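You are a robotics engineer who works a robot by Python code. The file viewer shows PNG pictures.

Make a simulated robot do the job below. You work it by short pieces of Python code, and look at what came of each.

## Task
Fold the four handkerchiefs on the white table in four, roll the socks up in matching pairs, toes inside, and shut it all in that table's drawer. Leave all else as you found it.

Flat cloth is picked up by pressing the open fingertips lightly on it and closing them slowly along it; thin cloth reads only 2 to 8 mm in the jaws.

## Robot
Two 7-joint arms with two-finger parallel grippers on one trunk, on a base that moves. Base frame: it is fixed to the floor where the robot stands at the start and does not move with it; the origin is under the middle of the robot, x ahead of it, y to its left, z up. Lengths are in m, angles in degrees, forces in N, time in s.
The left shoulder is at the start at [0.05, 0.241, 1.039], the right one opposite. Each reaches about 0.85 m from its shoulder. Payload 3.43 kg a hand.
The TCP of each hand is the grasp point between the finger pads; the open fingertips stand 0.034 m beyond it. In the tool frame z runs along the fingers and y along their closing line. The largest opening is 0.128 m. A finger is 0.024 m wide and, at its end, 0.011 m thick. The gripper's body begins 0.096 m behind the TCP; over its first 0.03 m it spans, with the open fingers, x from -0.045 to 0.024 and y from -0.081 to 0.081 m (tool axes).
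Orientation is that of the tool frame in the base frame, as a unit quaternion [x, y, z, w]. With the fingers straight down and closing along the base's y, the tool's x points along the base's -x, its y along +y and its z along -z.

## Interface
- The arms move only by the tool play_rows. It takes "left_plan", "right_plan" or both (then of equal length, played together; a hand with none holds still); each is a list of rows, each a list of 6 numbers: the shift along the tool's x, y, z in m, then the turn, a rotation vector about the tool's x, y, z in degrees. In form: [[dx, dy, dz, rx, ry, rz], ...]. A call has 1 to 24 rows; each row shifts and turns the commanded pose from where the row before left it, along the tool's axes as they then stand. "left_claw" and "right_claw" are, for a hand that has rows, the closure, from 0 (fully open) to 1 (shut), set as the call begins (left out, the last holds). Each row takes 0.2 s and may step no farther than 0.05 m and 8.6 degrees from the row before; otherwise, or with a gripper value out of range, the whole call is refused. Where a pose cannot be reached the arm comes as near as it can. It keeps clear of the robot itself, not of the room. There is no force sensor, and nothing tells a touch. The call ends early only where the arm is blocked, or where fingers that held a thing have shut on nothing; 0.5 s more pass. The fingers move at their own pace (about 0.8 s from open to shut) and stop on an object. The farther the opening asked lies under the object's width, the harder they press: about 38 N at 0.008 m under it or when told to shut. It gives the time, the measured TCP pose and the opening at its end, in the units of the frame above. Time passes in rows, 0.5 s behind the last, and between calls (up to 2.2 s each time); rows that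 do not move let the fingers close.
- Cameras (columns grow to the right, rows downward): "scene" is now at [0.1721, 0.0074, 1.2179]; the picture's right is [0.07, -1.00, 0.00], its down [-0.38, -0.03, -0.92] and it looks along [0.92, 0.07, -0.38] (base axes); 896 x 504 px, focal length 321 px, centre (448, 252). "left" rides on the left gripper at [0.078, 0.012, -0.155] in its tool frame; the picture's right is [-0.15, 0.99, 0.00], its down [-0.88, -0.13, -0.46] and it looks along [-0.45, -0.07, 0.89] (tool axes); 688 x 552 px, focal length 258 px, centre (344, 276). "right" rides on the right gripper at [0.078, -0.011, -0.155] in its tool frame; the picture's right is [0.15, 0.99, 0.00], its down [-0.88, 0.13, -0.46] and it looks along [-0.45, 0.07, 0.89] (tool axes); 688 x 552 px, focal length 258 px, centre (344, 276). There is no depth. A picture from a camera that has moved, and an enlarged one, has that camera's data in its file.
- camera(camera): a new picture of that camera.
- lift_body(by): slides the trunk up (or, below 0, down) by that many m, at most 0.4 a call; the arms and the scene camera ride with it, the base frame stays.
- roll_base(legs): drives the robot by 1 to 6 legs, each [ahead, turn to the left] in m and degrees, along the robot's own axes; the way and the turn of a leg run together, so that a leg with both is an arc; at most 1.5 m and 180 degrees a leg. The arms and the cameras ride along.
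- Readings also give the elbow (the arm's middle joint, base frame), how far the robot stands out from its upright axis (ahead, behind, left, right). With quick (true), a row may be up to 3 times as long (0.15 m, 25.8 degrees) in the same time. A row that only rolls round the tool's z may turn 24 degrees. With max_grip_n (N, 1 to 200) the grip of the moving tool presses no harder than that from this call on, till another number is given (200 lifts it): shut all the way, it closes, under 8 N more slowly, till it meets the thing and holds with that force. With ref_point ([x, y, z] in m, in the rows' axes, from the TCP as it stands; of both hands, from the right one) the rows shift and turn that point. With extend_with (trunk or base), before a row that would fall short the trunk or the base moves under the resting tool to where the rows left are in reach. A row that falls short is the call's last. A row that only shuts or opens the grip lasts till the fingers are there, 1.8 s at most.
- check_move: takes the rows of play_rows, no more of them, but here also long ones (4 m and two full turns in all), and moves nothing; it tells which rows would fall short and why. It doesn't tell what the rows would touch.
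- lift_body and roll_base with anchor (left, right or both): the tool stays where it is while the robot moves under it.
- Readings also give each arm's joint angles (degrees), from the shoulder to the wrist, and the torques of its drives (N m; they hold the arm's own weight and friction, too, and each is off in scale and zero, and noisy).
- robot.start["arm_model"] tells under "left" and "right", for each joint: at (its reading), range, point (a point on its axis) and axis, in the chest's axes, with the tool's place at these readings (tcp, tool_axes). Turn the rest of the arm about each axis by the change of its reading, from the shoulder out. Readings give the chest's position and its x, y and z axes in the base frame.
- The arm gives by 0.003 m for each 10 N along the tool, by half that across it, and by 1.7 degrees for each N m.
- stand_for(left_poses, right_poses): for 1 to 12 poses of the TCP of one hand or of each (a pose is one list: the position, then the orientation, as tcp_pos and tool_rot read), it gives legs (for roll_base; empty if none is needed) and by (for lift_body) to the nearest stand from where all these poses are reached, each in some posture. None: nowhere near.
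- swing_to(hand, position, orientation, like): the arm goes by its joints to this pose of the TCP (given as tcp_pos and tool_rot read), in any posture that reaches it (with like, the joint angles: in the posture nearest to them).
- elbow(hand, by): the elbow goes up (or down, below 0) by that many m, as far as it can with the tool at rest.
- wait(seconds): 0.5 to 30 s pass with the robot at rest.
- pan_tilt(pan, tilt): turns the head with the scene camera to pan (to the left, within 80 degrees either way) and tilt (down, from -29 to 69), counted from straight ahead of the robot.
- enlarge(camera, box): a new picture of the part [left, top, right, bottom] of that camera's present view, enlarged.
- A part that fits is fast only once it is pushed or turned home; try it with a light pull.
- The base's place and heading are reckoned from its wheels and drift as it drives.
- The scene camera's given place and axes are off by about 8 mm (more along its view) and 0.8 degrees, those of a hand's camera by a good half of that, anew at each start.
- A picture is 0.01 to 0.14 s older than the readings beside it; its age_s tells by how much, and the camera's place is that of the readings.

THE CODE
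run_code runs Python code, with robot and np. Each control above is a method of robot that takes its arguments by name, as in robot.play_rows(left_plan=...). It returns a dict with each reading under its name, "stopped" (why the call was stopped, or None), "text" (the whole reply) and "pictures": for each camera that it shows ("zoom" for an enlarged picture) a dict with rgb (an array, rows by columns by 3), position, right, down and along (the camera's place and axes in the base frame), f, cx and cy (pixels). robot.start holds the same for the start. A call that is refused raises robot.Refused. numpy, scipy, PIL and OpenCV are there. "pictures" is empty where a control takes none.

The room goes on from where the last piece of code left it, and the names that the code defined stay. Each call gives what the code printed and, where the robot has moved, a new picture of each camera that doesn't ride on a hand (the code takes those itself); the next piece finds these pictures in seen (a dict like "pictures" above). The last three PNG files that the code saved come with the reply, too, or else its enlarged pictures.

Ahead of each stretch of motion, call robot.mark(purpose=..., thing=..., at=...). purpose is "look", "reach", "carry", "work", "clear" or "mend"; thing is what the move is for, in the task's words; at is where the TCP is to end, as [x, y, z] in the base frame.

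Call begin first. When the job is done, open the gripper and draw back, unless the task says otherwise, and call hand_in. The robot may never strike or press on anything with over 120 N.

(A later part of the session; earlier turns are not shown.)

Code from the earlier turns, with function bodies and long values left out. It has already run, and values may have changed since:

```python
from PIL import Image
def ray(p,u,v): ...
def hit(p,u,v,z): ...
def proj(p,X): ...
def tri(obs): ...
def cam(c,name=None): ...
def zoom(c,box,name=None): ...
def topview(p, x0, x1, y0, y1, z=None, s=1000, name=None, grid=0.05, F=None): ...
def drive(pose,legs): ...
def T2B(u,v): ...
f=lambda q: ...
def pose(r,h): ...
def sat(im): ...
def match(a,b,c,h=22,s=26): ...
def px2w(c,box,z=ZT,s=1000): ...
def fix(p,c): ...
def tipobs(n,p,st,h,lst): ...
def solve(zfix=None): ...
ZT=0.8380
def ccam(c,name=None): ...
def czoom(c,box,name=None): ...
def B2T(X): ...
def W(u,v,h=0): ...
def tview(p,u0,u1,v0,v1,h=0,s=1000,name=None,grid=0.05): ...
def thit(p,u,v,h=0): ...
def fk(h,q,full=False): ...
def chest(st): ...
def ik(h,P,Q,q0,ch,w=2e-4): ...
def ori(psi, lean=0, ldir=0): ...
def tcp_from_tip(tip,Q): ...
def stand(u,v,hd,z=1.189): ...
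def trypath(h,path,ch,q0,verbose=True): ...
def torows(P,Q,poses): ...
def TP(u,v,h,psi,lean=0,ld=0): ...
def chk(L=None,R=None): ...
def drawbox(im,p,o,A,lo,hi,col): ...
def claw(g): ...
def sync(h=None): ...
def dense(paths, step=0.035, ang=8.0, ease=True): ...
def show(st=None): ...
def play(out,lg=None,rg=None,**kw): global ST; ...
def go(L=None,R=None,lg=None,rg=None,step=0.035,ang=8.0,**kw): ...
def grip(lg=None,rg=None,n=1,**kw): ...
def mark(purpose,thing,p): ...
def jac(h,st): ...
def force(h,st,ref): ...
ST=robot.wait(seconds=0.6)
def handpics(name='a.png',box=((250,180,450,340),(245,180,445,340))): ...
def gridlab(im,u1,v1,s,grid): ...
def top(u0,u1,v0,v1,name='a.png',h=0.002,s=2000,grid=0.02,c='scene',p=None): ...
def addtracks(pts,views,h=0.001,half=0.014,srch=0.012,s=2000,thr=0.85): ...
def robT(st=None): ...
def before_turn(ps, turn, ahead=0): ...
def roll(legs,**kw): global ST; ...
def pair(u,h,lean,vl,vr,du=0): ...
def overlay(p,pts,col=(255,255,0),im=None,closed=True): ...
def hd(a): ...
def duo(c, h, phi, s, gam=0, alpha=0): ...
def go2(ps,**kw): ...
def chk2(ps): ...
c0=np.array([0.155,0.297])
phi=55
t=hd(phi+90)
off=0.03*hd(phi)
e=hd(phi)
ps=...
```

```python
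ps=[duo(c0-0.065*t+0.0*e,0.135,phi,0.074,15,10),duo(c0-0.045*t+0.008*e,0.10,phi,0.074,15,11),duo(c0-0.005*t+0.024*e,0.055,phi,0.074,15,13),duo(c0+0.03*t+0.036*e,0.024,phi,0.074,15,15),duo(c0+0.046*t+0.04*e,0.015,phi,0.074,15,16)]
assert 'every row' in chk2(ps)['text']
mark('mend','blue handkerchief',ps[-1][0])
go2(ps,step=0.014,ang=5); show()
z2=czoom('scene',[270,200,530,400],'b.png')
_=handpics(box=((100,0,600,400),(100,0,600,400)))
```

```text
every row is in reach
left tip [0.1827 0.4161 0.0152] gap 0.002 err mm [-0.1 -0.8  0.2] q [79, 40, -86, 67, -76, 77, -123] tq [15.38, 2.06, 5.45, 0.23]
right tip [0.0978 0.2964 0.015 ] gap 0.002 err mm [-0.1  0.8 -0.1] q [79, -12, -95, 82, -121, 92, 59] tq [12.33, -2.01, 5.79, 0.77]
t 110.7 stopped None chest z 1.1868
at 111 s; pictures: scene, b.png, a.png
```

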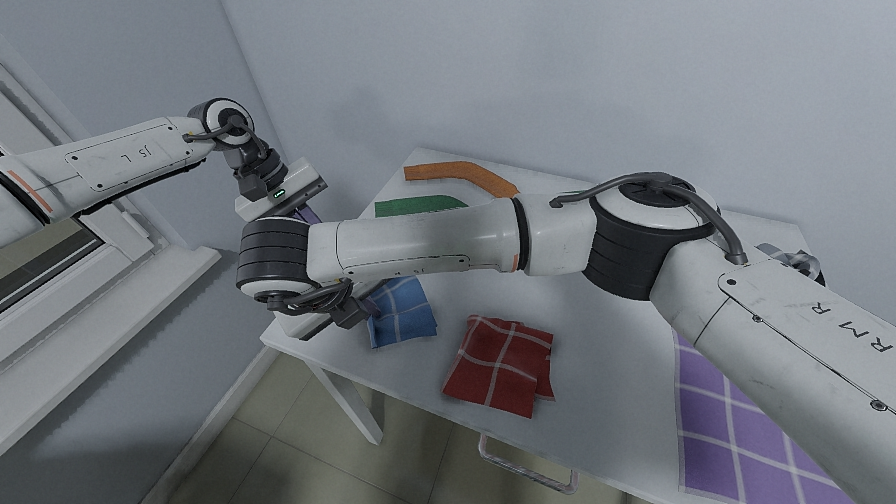

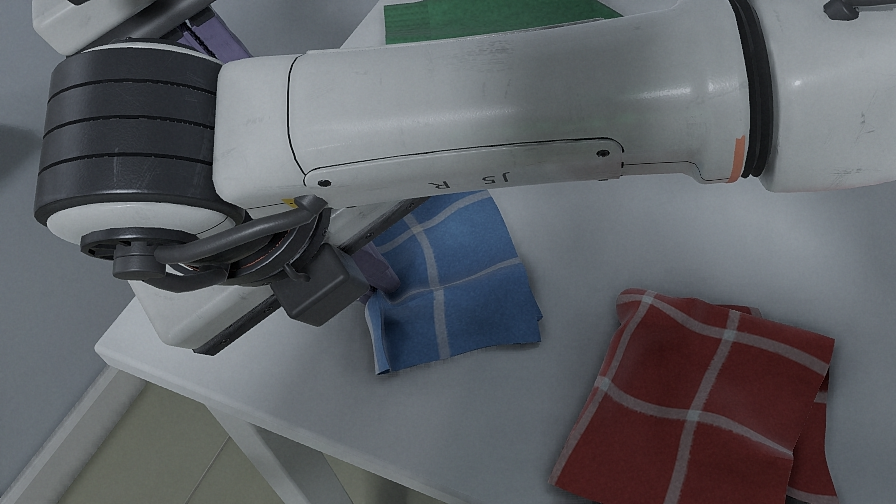

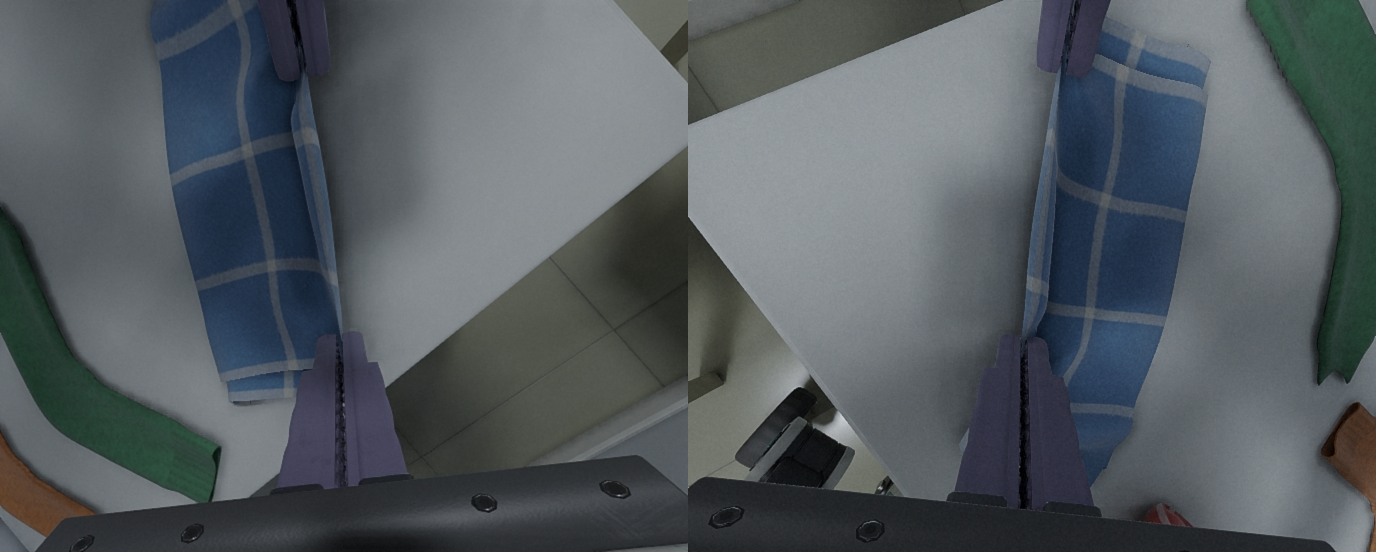

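```python
mark('clear','blue handkerchief',duo(c0,0.08,110,0.065,20)[0])
go2([duo(c0+0.048*t+0.04*e,0.018,phi,0.074,15,16)],lg=0.024,rg=0.024,max_grip_n=200)
ps=[duo(c0+0.062*t+0.04*e,0.06,phi,0.074,15,13),duo(c0+0.02*t+0.02*e,0.085,85,0.072,17,5),duo(c0+0.0*t,0.075,125,0.055,22)]
assert 'every row' in chk2(ps)['text']
go2(ps,step=[0.015,0.03,0.03]); show()
La=ccam('left');Ra=ccam('right')
Image.fromarray(np.hstack([top(0,0.32,0.14,0.46,None,h=0.003,s=1600,p=p) for p in(None,La,Ra)])).save('a.png')
```

```text
every row is in reach
left tip [0.1233 0.3428 0.075 ] gap 0.0241 err mm [-0.2  0.7 -0. ] q [87, 54, -91, 106, -83, 68, -25] tq [11.33, 0.49, 6.6, 0.55]
right tip [0.1861 0.2521 0.0753] gap 0.0238 err mm [-0.4  0.1  0.3] q [80, 12, -77, 71, -87, 82, -48] tq [17.02, -0.83, 5.76, 1.55]
t 114.9 stopped None chest z 1.1862
at 115 s; pictures: scene, a.png
```

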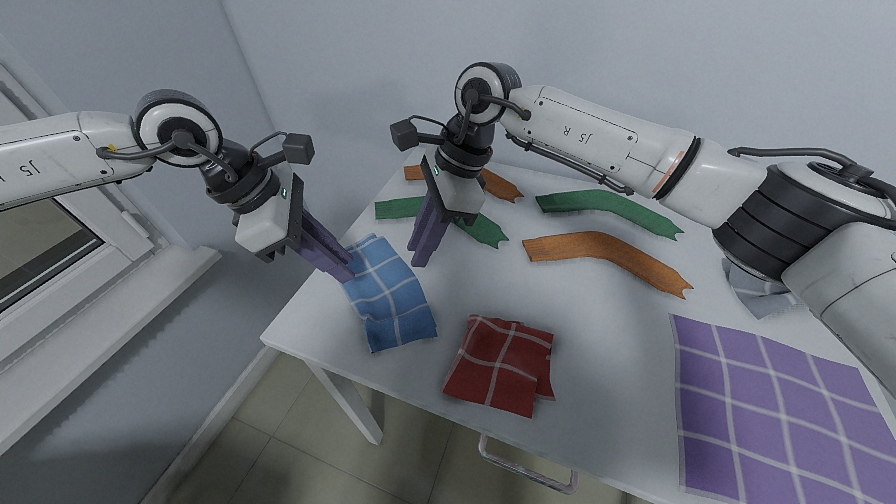

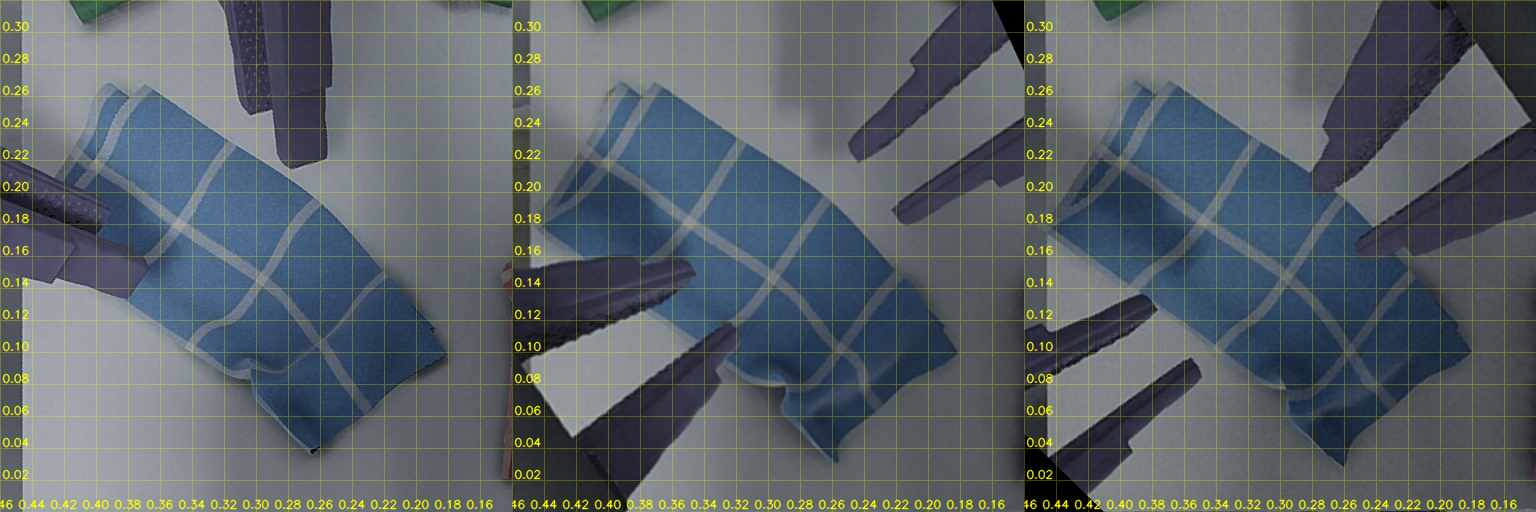

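```python
c1=np.array([0.1505,0.3025])
ps=[duo(c1,0.04,142,0.04,24),duo(c1,0.018,144,0.037,24),duo(c1,0.0055,144,0.037,24)]
assert 'every row' in chk2(ps)['text']
mark('reach','blue handkerchief',ps[-1][0])
go2(ps,lg=0.068,rg=0.068,step=[0.025,0.015,0.006],ang=6); show()
mark('work','blue handkerchief',ps[-1][0])
grip(0,0,max_grip_n=30); show()
z2=czoom('scene',[300,215,480,365],'b.png')
_=handpics(box=((170,80,520,360),(165,80,515,360)))
```

```text
every row is in reach
left tip [0.1209 0.3252 0.0085] gap 0.068 err mm [0.1 1.  2.9] q [81, 54, -97, 114, -103, 55, 6] tq [7.73, 0.05, 4.12, 1.56]
right tip [0.1799 0.2804 0.0084] gap 0.0675 err mm [-0.4 -0.5  2.8] q [75, -1, -79, 47, -85, 83, -79] tq [14.56, -2.43, 3.41, 1.48]
t 116.5 stopped None chest z 1.1852
left tip [0.1216 0.3245 0.009 ] gap 0.0025 err mm [0.7 0.2 3.3] q [81, 54, -97, 114, -104, 55, 6] tq [8.8, 0.6, 3.85, 0.73]
right tip [0.1795 0.2812 0.0085] gap 0.0123 err mm [-0.8  0.2  2.9] q [75, -1, -79, 47, -85, 83, -79] tq [14.65, -1.2, 2.86, 0.9]
t 119.2 stopped None chest z 1.185
at 119 s; pictures: scene, b.png, a.png
```

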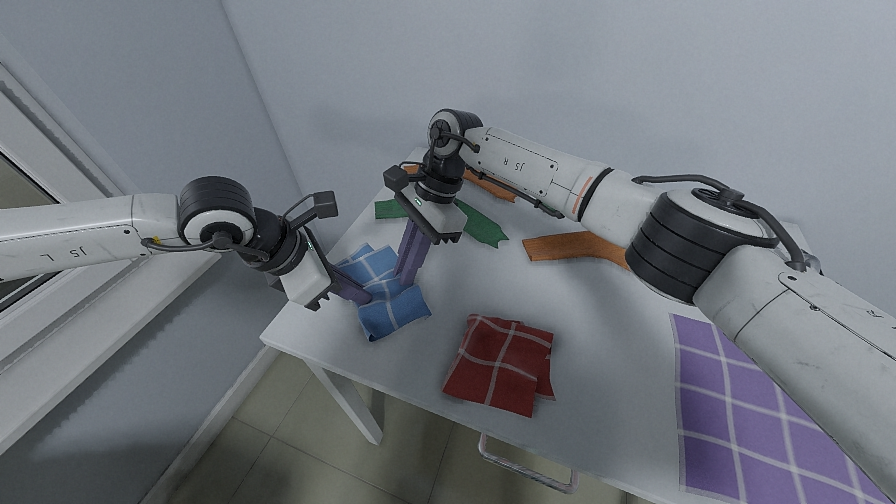

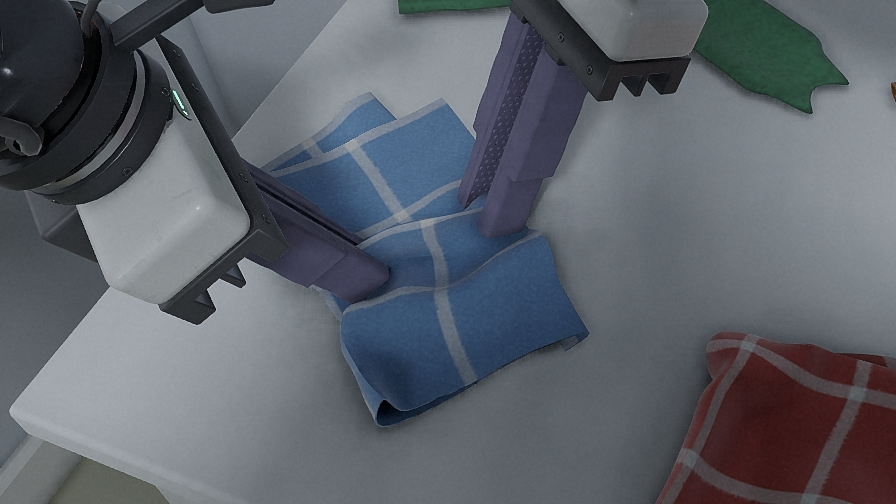

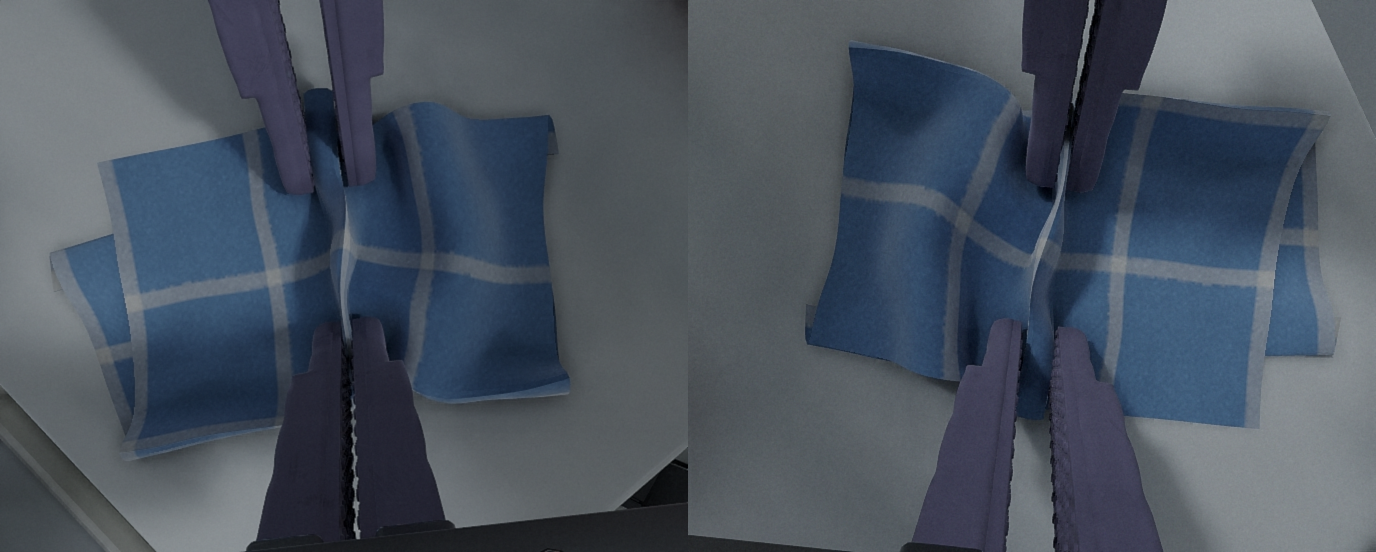

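```python
e=hd(54)
mark('mend','blue handkerchief',duo(c1-0.007*e,0.014,144,0.037,24)[1])
go(R=[duo(c1-0.003*e,0.013,144,0.037,24)[1],duo(c1-0.007*e,0.014,144,0.037,24)[1]],rg=0.036,step=0.005,max_grip_n=200); show()
def rview(p,c,phi,L=0.15,Wd=0.09,h=0.003,s=3000,grid=0.01):
    # view in a frame at c: horizontal axis along heading phi-90 (to the right), vertical axis (up) along heading phi
    a=hd(phi);b=hd(phi+90)
    F=lambda X,Y:T2B(c[0]+a[0]*X+b[0]*Y,c[1]+a[1]*X+b[1]*Y)
    im=topview(p,-Wd,Wd,-L,L,z=ZT+h,s=s,grid=0,F=F); return gridlab(im,Wd,L,s,grid) if grid else im
La=czoom('left',(170,80,520,360));Ra=czoom('right',(165,80,515,360))
Image.fromarray(np.vstack([rview(La,c1,144,grid=0.02),rview(Ra,c1,144,grid=0.02)])).save('a.png')
Image.fromarray(np.hstack([La['rgb'],Ra['rgb']])).save('b.png')
```

```text
left tip [0.1217 0.3245 0.0089] gap 0.0025 err mm [0.9 0.2 3.3] q [81, 54, -97, 114, -103, 55, 6] tq [8.49, 0.93, 3.93, 0.61]
right tip [0.1757 0.275  0.0147] gap 0.0361 err mm [-0.7 -0.1  0.7] q [75, 1, -79, 51, -85, 83, -77] tq [16.83, -1.09, 5.17, 1.09]
t 120.2 stopped None chest z 1.1849
at 120 s; pictures: scene, a.png, b.png
```

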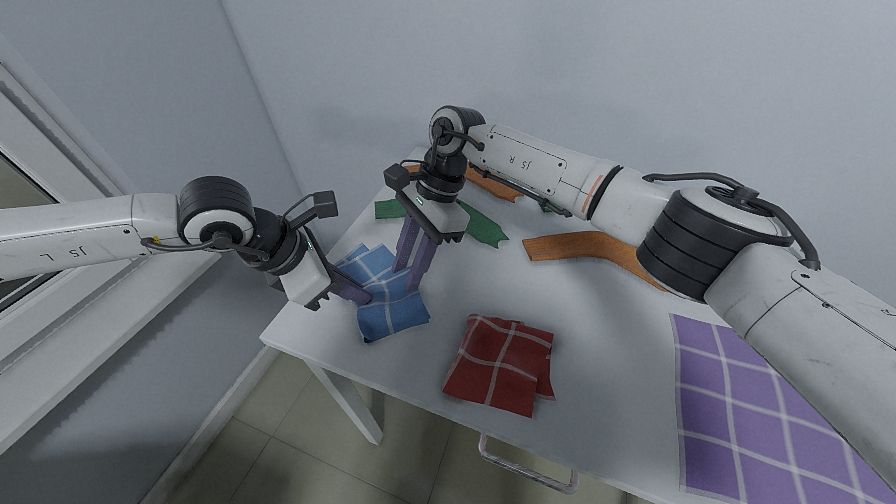

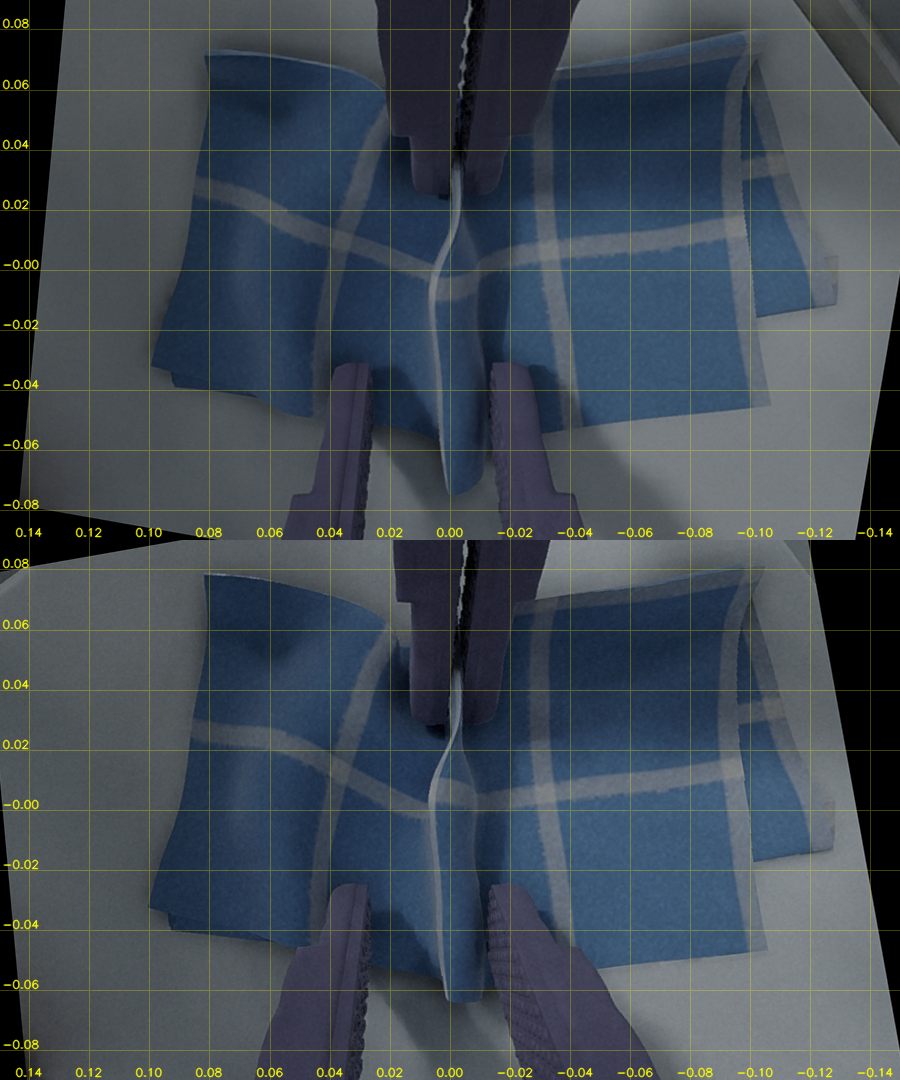

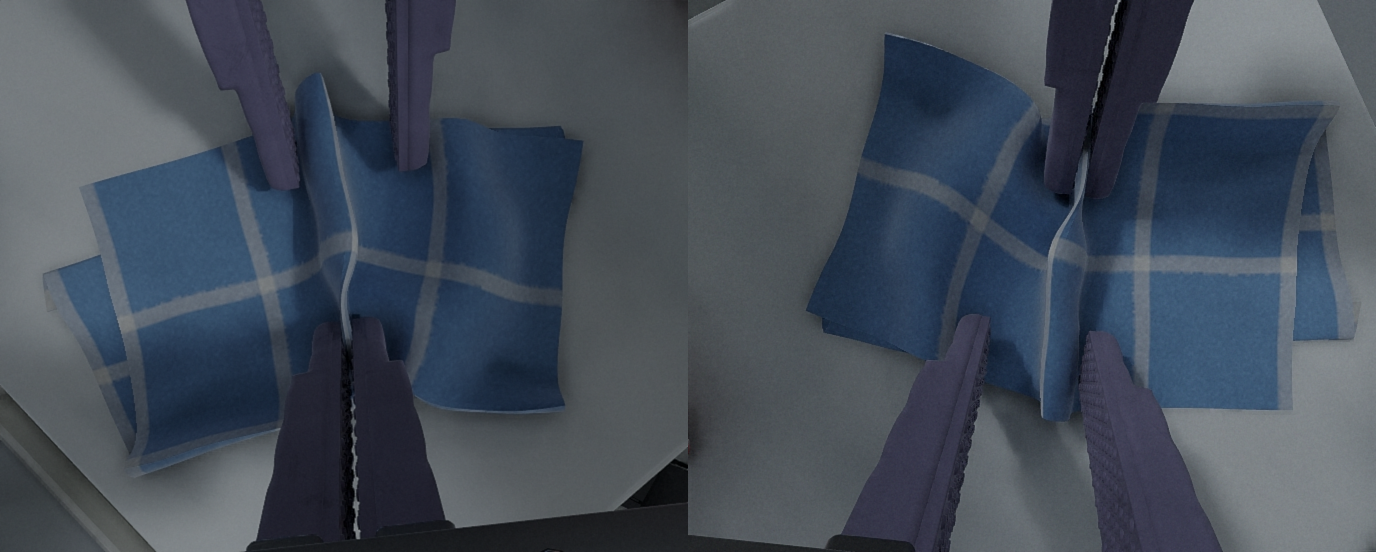

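```python
mark('mend','blue handkerchief',duo(c1,0.07,100,0.085,12)[0])
go2([(duo(c1,0.007,144,0.037,24)[0],duo(c1-0.004*e,0.03,144,0.037,24)[1])],lg=0.066,rg=0.044,step=0.008)
cc=c1+0.04*hd(144)
ps=[duo(c1,0.05,144,0.042,23),duo(c1+0.02*hd(144),0.08,100,0.08,14),duo(cc,0.075,62,0.105,6)]
assert 'every row' in chk2(ps)['text']
go2(ps,lg=0.046,step=[0.015,0.035,0.035]); show()
La=ccam('left');Ra=ccam('right')
Image.fromarray(np.hstack([top(0,0.32,0.14,0.46,None,h=0.01,s=1600,p=p) for p in(None,La,Ra)])).save('a.png')
```

```text
every row is in reach
left tip [0.1671 0.419  0.0748] gap 0.0454 err mm [-0.4  0.2 -0.2] q [91, 35, -93, 73, -83, 89, -100] tq [15.29, 0.17, 5.81, 0.13]
right tip [0.0685 0.2331 0.075 ] gap 0.0442 err mm [-0.4 -0.1 -0. ] q [85, 4, -86, 97, -99, 91, 51] tq [13.67, -0.29, 6.39, -0.01]
t 124.5 stopped None chest z 1.1858
at 124 s; pictures: scene, a.png
```

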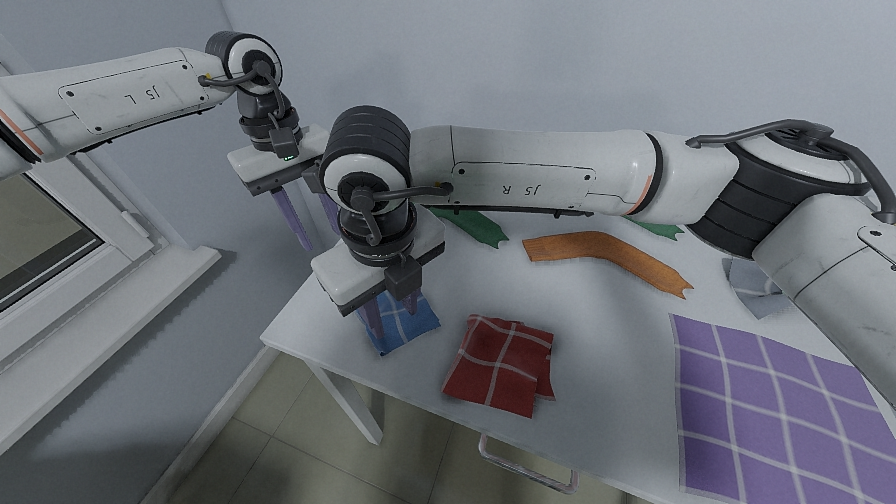

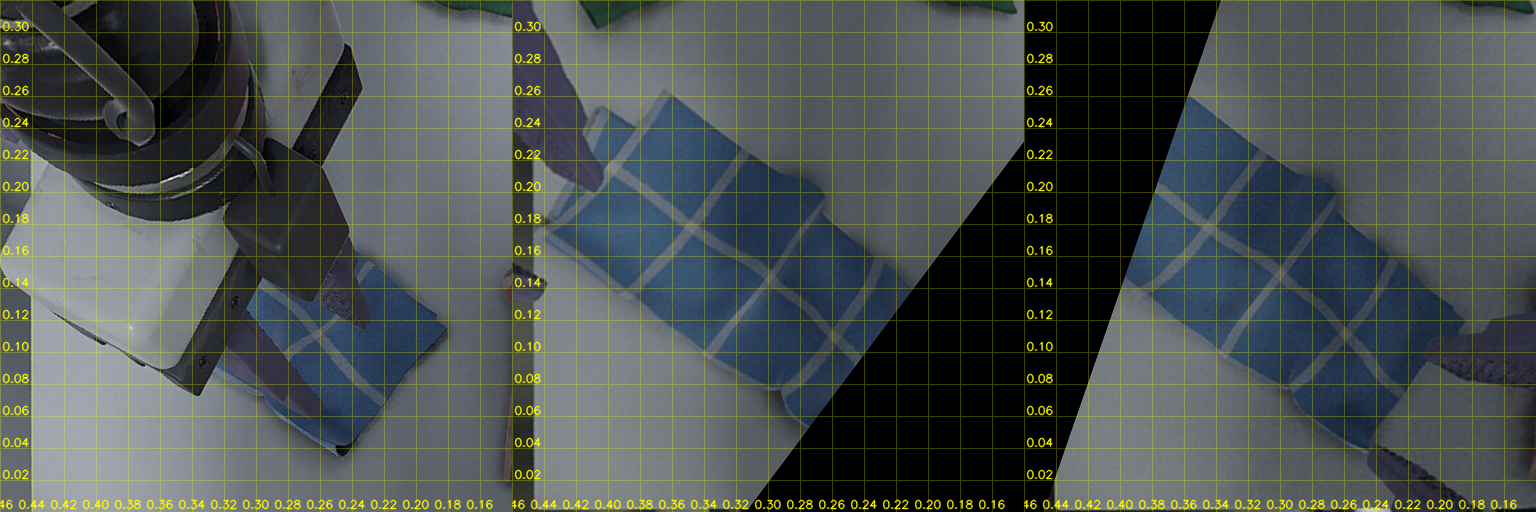

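```python
cg=np.array([0.116,0.3345]); phi=54.4; e=hd(phi); t=hd(phi+90); c0=np.array([0.150,0.290])
ps=[duo(cg,0.035,phi,0.101,8),duo(cg,0.016,phi,0.100,8),duo(cg,0.005,phi,0.100,8)]
up=[duo(cg-0.02*t,0.06,phi,0.104,7),duo(c0-0.03*t,0.135,phi,0.109,5,6),duo(c0-0.10*t,0.135,phi,0.110,4,12)]
assert 'every row' in chk2(ps+up)['text']
mark('mend','blue handkerchief',ps[-1][0])
go2(ps,lg=0.044,rg=0.044,step=[0.025,0.015,0.007]); 
grip(0,0,max_grip_n=30); show()
z1=handpics(box=((170,60,520,340),(165,60,515,340)))
assert max(ST['left_finger_gap'],ST['right_finger_gap'])<0.005 and min(ST['left_finger_gap'],ST['right_finger_gap'])>0.001
go2(up,step=0.022,ang=5); show()
z2=czoom('scene',[290,130,560,340],'b.png')
_=handpics('c.png',box=((100,0,600,400),(100,0,600,400)))
```

```text
every row is in reach
left tip [0.1737 0.4166 0.0059] gap 0.002 err mm [-0.7  0.6  0.9] q [84, 31, -94, 66, -85, 84, -111] tq [15.48, 0.69, 5.26, 0.41]
right tip [0.057  0.2531 0.0059] gap 0.0022 err mm [-0.8 -0.1  0.9] q [79, 1, -92, 94, -108, 84, 60] tq [12.7, -1.13, 5.69, 0.28]
t 127.8 stopped None chest z 1.1858
left tip [0.2951 0.3219 0.1358] gap 0.002 err mm [-0.2  0.7  0.8] q [94, 12, -88, 46, -80, 85, -112] tq [16.63, 0.21, 4.45, -0.43]
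right tip [0.1665 0.1421 0.1354] gap 0.0022 err mm [-0.8 -0.2  0.4] q [96, 16, -87, 100, -95, 100, 48] tq [14.93, -0.76, 5.99, -1.2]
t 130.6 stopped None chest z 1.1861
at 133 s; pictures: scene, a.png, b.png, c.png
```

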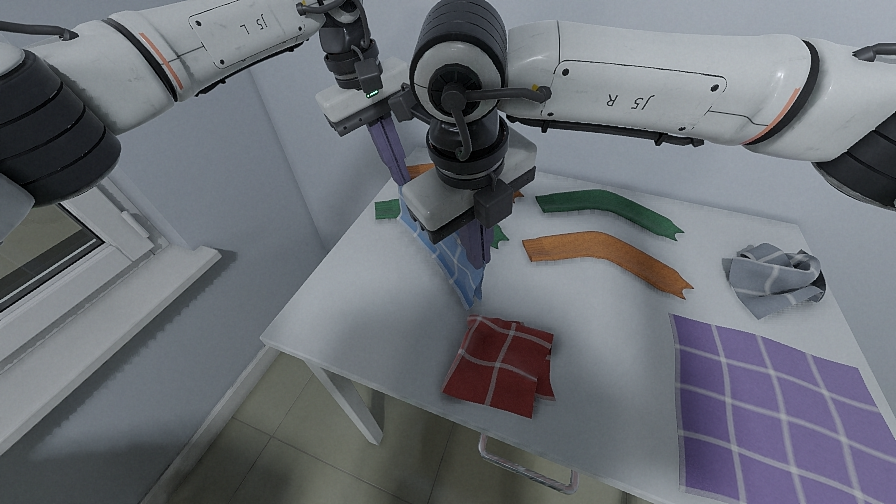

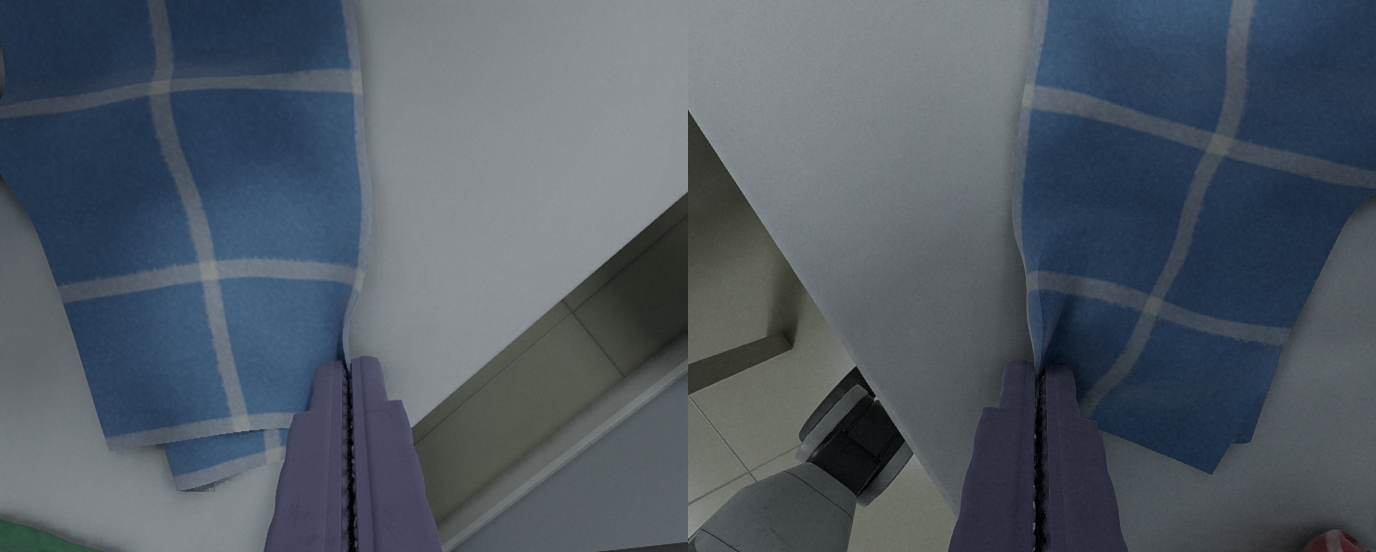

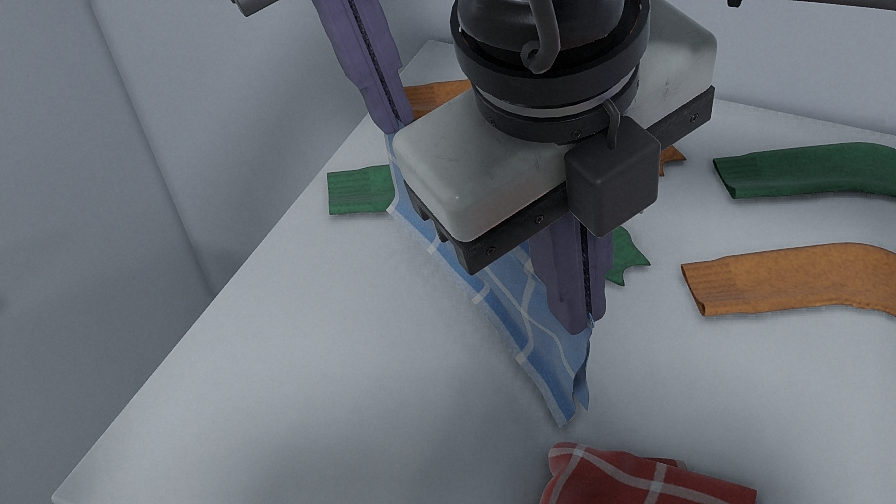

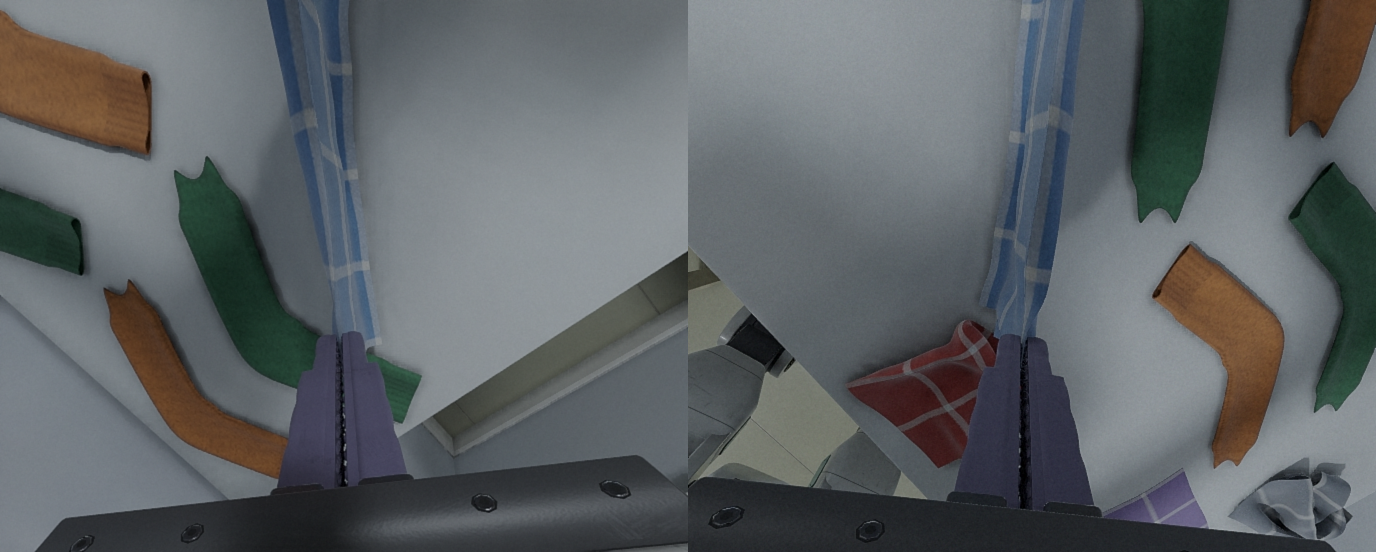

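```python
z2=czoom('scene',[410,220,500,320],'b.png')
zl,zr=handpics('c.png',box=((260,20,400,280),(270,0,410,260)))
zl2,zr2=handpics('a.png',box=((290,150,400,260),(290,150,400,260)))
```

```text
at 133 s; pictures: b.png, c.png, a.png
```

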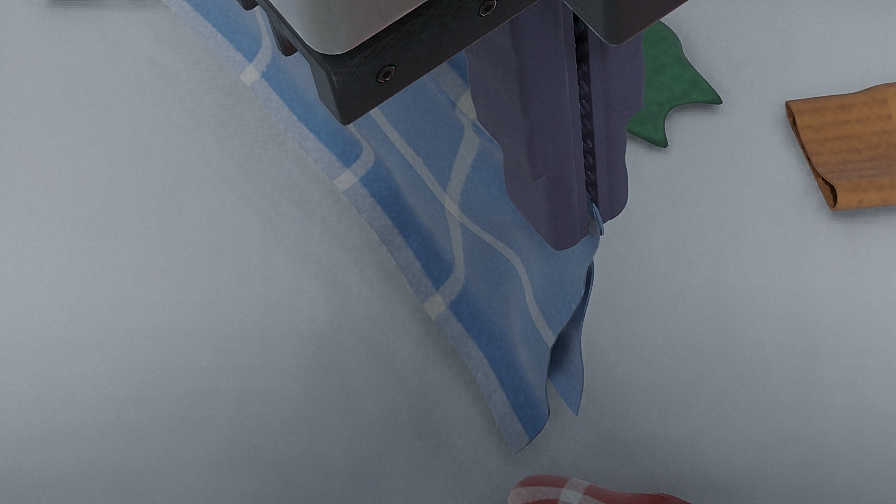

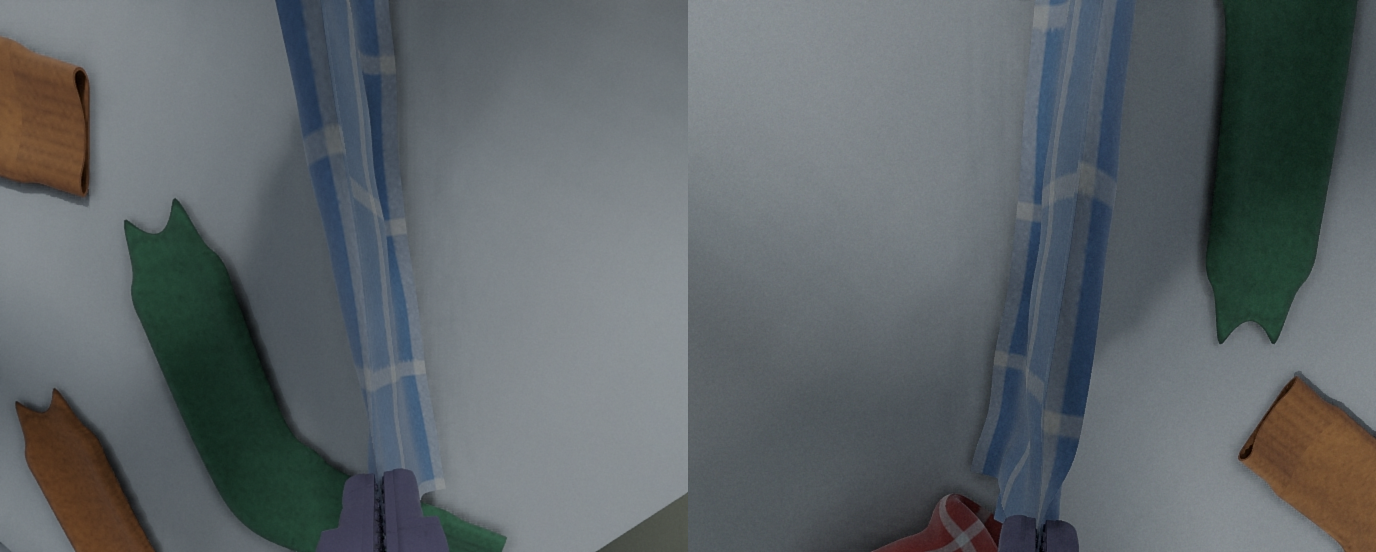

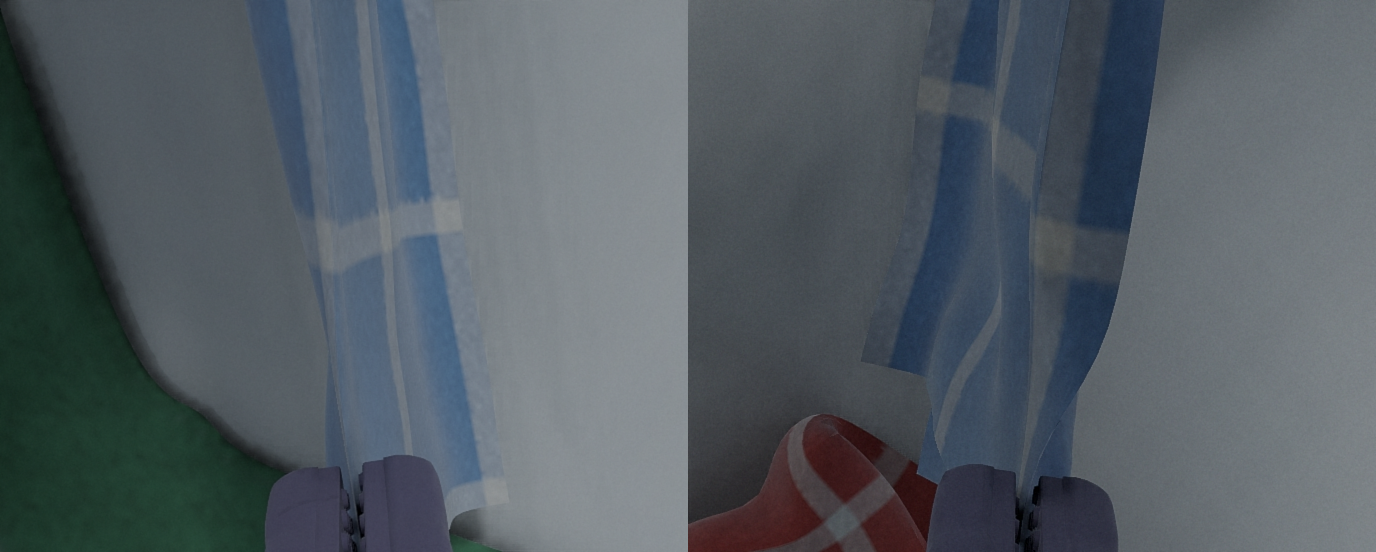

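```python
def tr(*obs):
    X,r_=tri(list(obs)); print(B2T(X),[x.tolist() for x in r_]); return B2T(X)
tr((z2,433,308),(zr2,929-688,94),(zr,1000-688,357))
tr((z2,345,182),(zr,1024-688,211),(zl,400,227))
tr((z2,250,76),(zl2,449,214),(zl,417,368))
tr((z2,519,451),(zr2,862-688,361))
print('crease top'); tr((zl,325,141),(zr,1087-688,179))
print(B2T(ST['left_tcp_pos']),B2T(ST['right_tcp_pos']))
```

```text
[0.1979 0.1916 0.0207] [[2.9, -0.7], [-1.0, -2.8], [-1.4, 0.0]]
[0.236  0.2408 0.0261] [[1.2, -0.3], [-2.2, -0.8], [-1.3, 0.3]]
[0.2718 0.2952 0.028 ] [[1.3, -0.4], [-2.7, 2.0], [2.1, -0.7]]
[0.1567 0.1472 0.015 ] [[0.1, -0.0], [-0.1, -0.1]]
crease top
[0.2283 0.2324 0.1409] [[2.7, -0.5], [2.8, 0.5]]
[0.2908 0.328  0.169 ] [0.1594 0.1443 0.1686]
at 133 s; pictures: none, as the robot has not moved
```

```python
phi=48; e=hd(phi); t=hd(phi+90); c0=np.array([0.155,0.303])
ps=[duo(c0-0.0*t-0.01*e,0.15,51,0.110,3,6),duo(c0+0.095*t-0.012*e,0.14,phi,0.110,2,0),
    duo(c0+0.085*t-0.012*e,0.122,phi,0.110,2,-3),duo(c0+0.052*t-0.008*e,0.10,phi,0.110,2,-6),duo(c0+0.02*t-0.004*e,0.074,phi,0.110,1,-7),duo(c0-0.015*t,0.044,phi,0.110,1,-5),duo(c0-0.040*t,0.024,phi,0.110,1,-2)]
assert 'every row' in chk2(ps)['text']
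mark('mend','blue handkerchief',ps[-1][0])
go2(ps,step=[0.022,0.018,0.008,0.014,0.016,0.016,0.014],ang=5); show()
z2=czoom('scene',[290,190,530,380],'b.png')
_=handpics('c.png',box=((100,0,600,400),(100,0,600,400)))
```

```text
every row is in reach
left tip [0.2581 0.3582 0.0252] gap 0.002 err mm [-0.2  0.2  1.2] q [86, 9, -95, 43, -89, 86, -118] tq [17.1, -0.18, 3.9, 0.22]
right tip [0.1111 0.1947 0.024 ] gap 0.0022 err mm [-0.2  0.2  0. ] q [85, 11, -94, 94, -95, 83, 55] tq [14.07, -0.63, 6.32, -0.21]
t 138.1 stopped None chest z 1.186
at 138 s; pictures: scene, b.png, c.png
```

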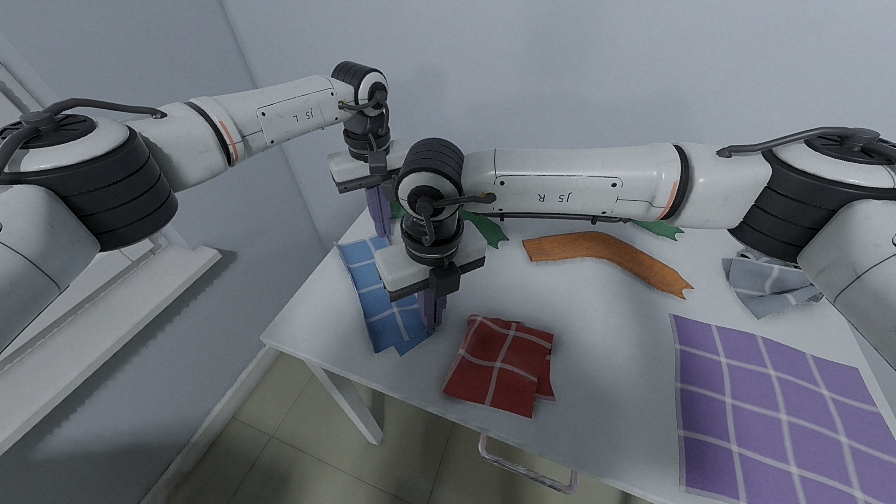

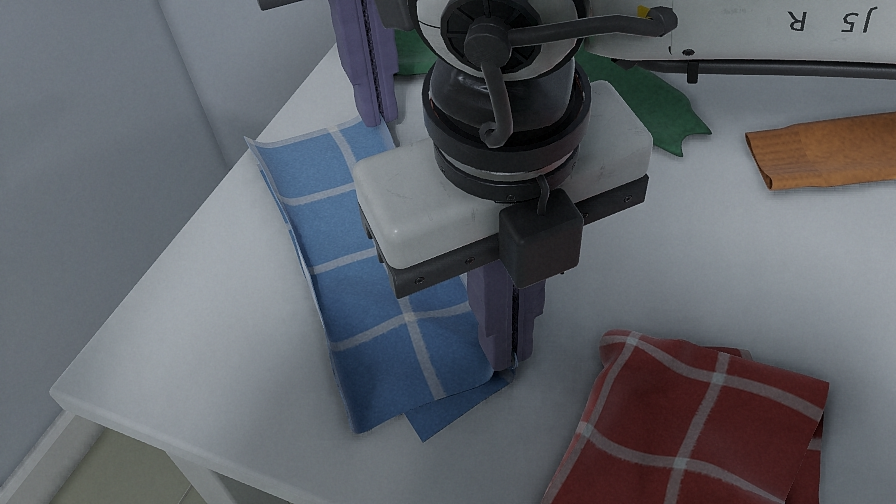

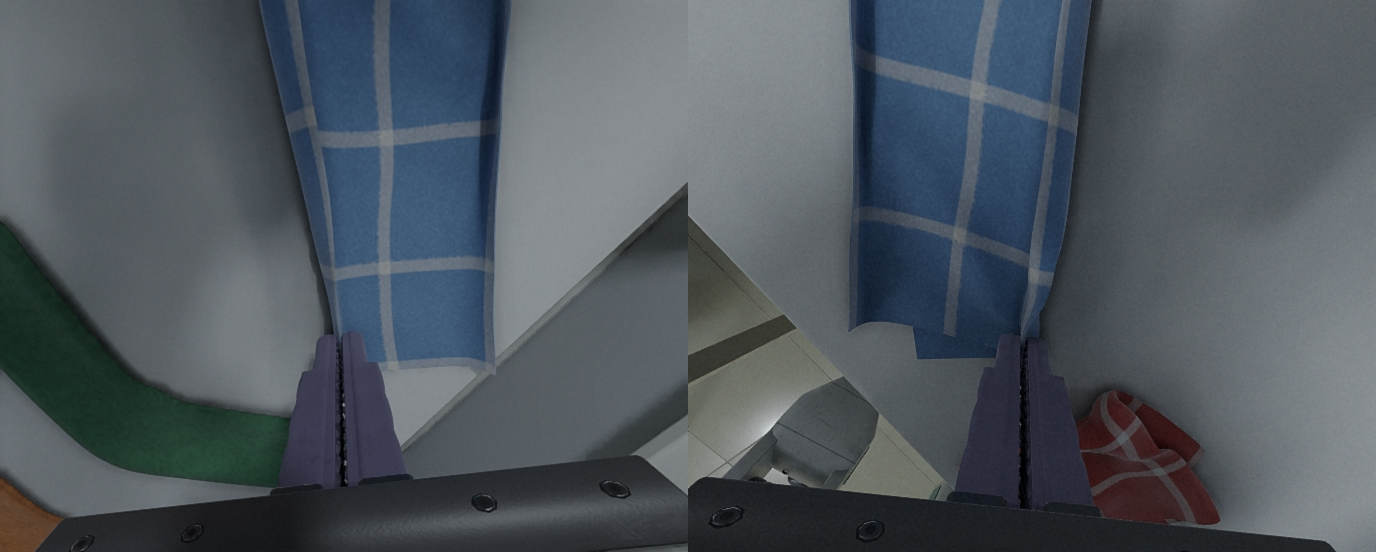

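```python
mark('clear','blue handkerchief',duo(c0,0.075,125,0.055,22)[0])
go2([duo(c0-0.044*t,0.024,phi,0.110,1,-2)],lg=0.03,rg=0.03,max_grip_n=200)
ps=[duo(c0-0.055*t,0.06,phi,0.110,1,0),duo(c0-0.025*t,0.085,82,0.085,12,0),duo(c0,0.075,122,0.055,22)]
assert 'every row' in chk2(ps)['text']
go2(ps,step=[0.015,0.03,0.03]); show()
La=ccam('left');Ra=ccam('right');Sa=czoom('scene',[300,205,480,375],'b.png')
Image.fromarray(np.vstack([rview(p,c0,138,L=0.16,s=2600,grid=0.02) for p in(La,Ra,Sa)])).save('a.png')
```

```text
every row is in reach
left tip [0.1254 0.3505 0.0755] gap 0.03 err mm [-0.8  0.8  0.5] q [86, 54, -89, 103, -82, 69, -31] tq [11.7, -0.47, 6.57, 0.26]
right tip [0.1834 0.2564 0.075 ] gap 0.0302 err mm [-0.7  0.  -0. ] q [83, 13, -83, 73, -83, 77, -44] tq [16.75, -0.14, 6.22, 0.73]
t 142.0 stopped None chest z 1.1868
at 142 s; pictures: scene, b.png, a.png
```

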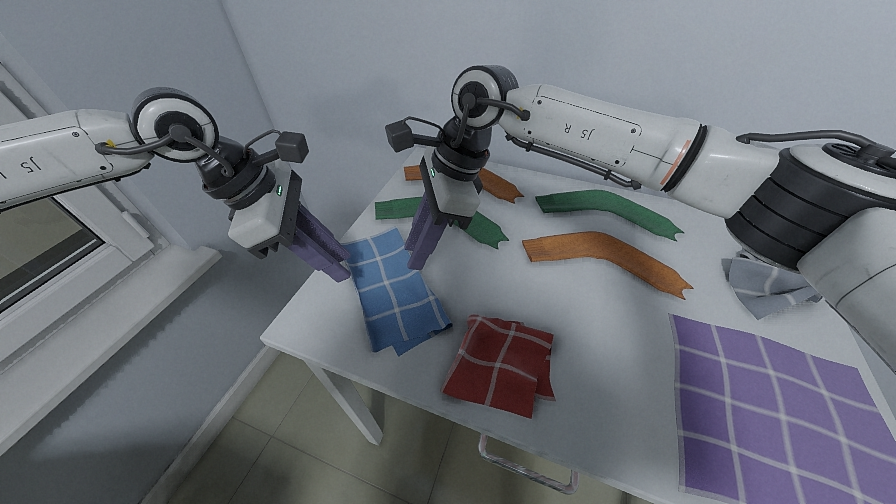

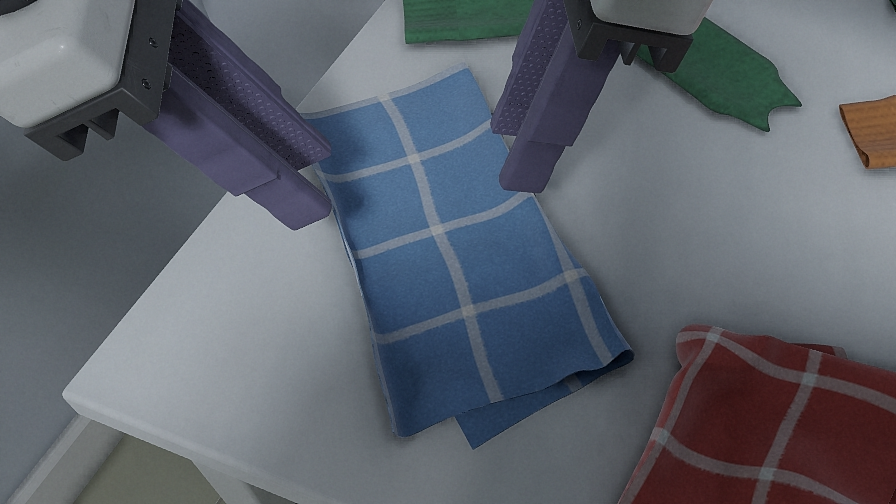

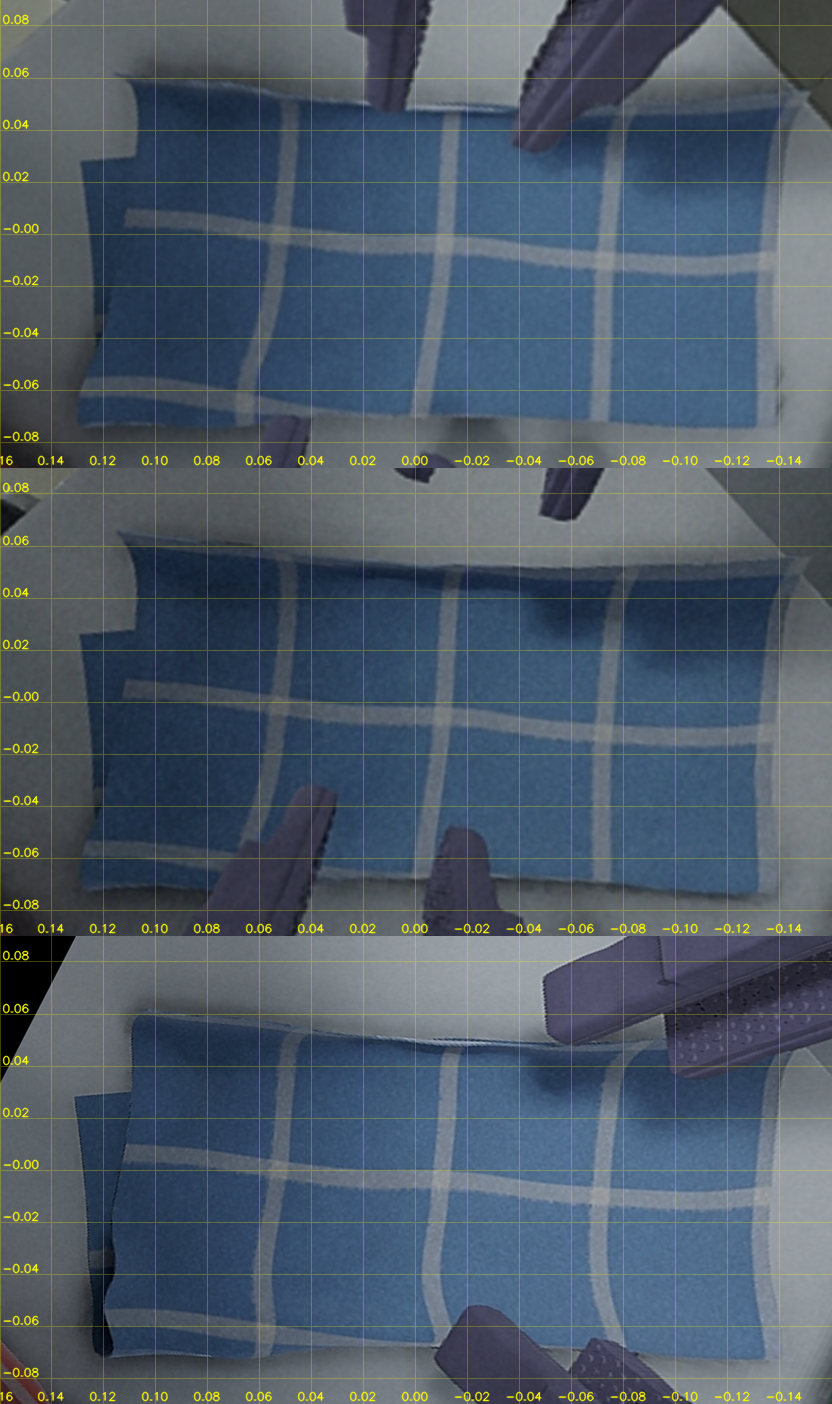

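```python
c1=c0-0.014*hd(138)-0.0085*hd(228); p2=133
ps=[duo(c1,0.04,p2-2,0.035,25),duo(c1,0.018,p2,0.031,26),duo(c1,0.0062,p2,0.031,26)]
assert 'every row' in chk2(ps)['text']
mark('reach','blue handkerchief',ps[-1][0])
go2(ps,lg=0.058,rg=0.058,step=[0.025,0.015,0.006],ang=6); show()
La=czoom('left',(170,80,520,360));Ra=czoom('right',(165,80,515,360))
Image.fromarray(np.vstack([rview(p,c1,p2,L=0.16,Wd=0.08,s=2600,grid=0.02) for p in(La,Ra)])).save('a.png')
```

```text
every row is in reach
left tip [0.1502 0.323  0.0092] gap 0.058 err mm [0.1 0.5 2.9] q [78, 50, -92, 103, -93, 55, -16] tq [9.96, 1.59, 5.24, 0.51]
right tip [0.1917 0.2779 0.0085] gap 0.058 err mm [-0.6  0.4  2.2] q [76, 5, -82, 54, -81, 76, -68] tq [14.5, -0.88, 4.1, 0.12]
t 143.5 stopped None chest z 1.1869
at 144 s; pictures: scene, a.png
```

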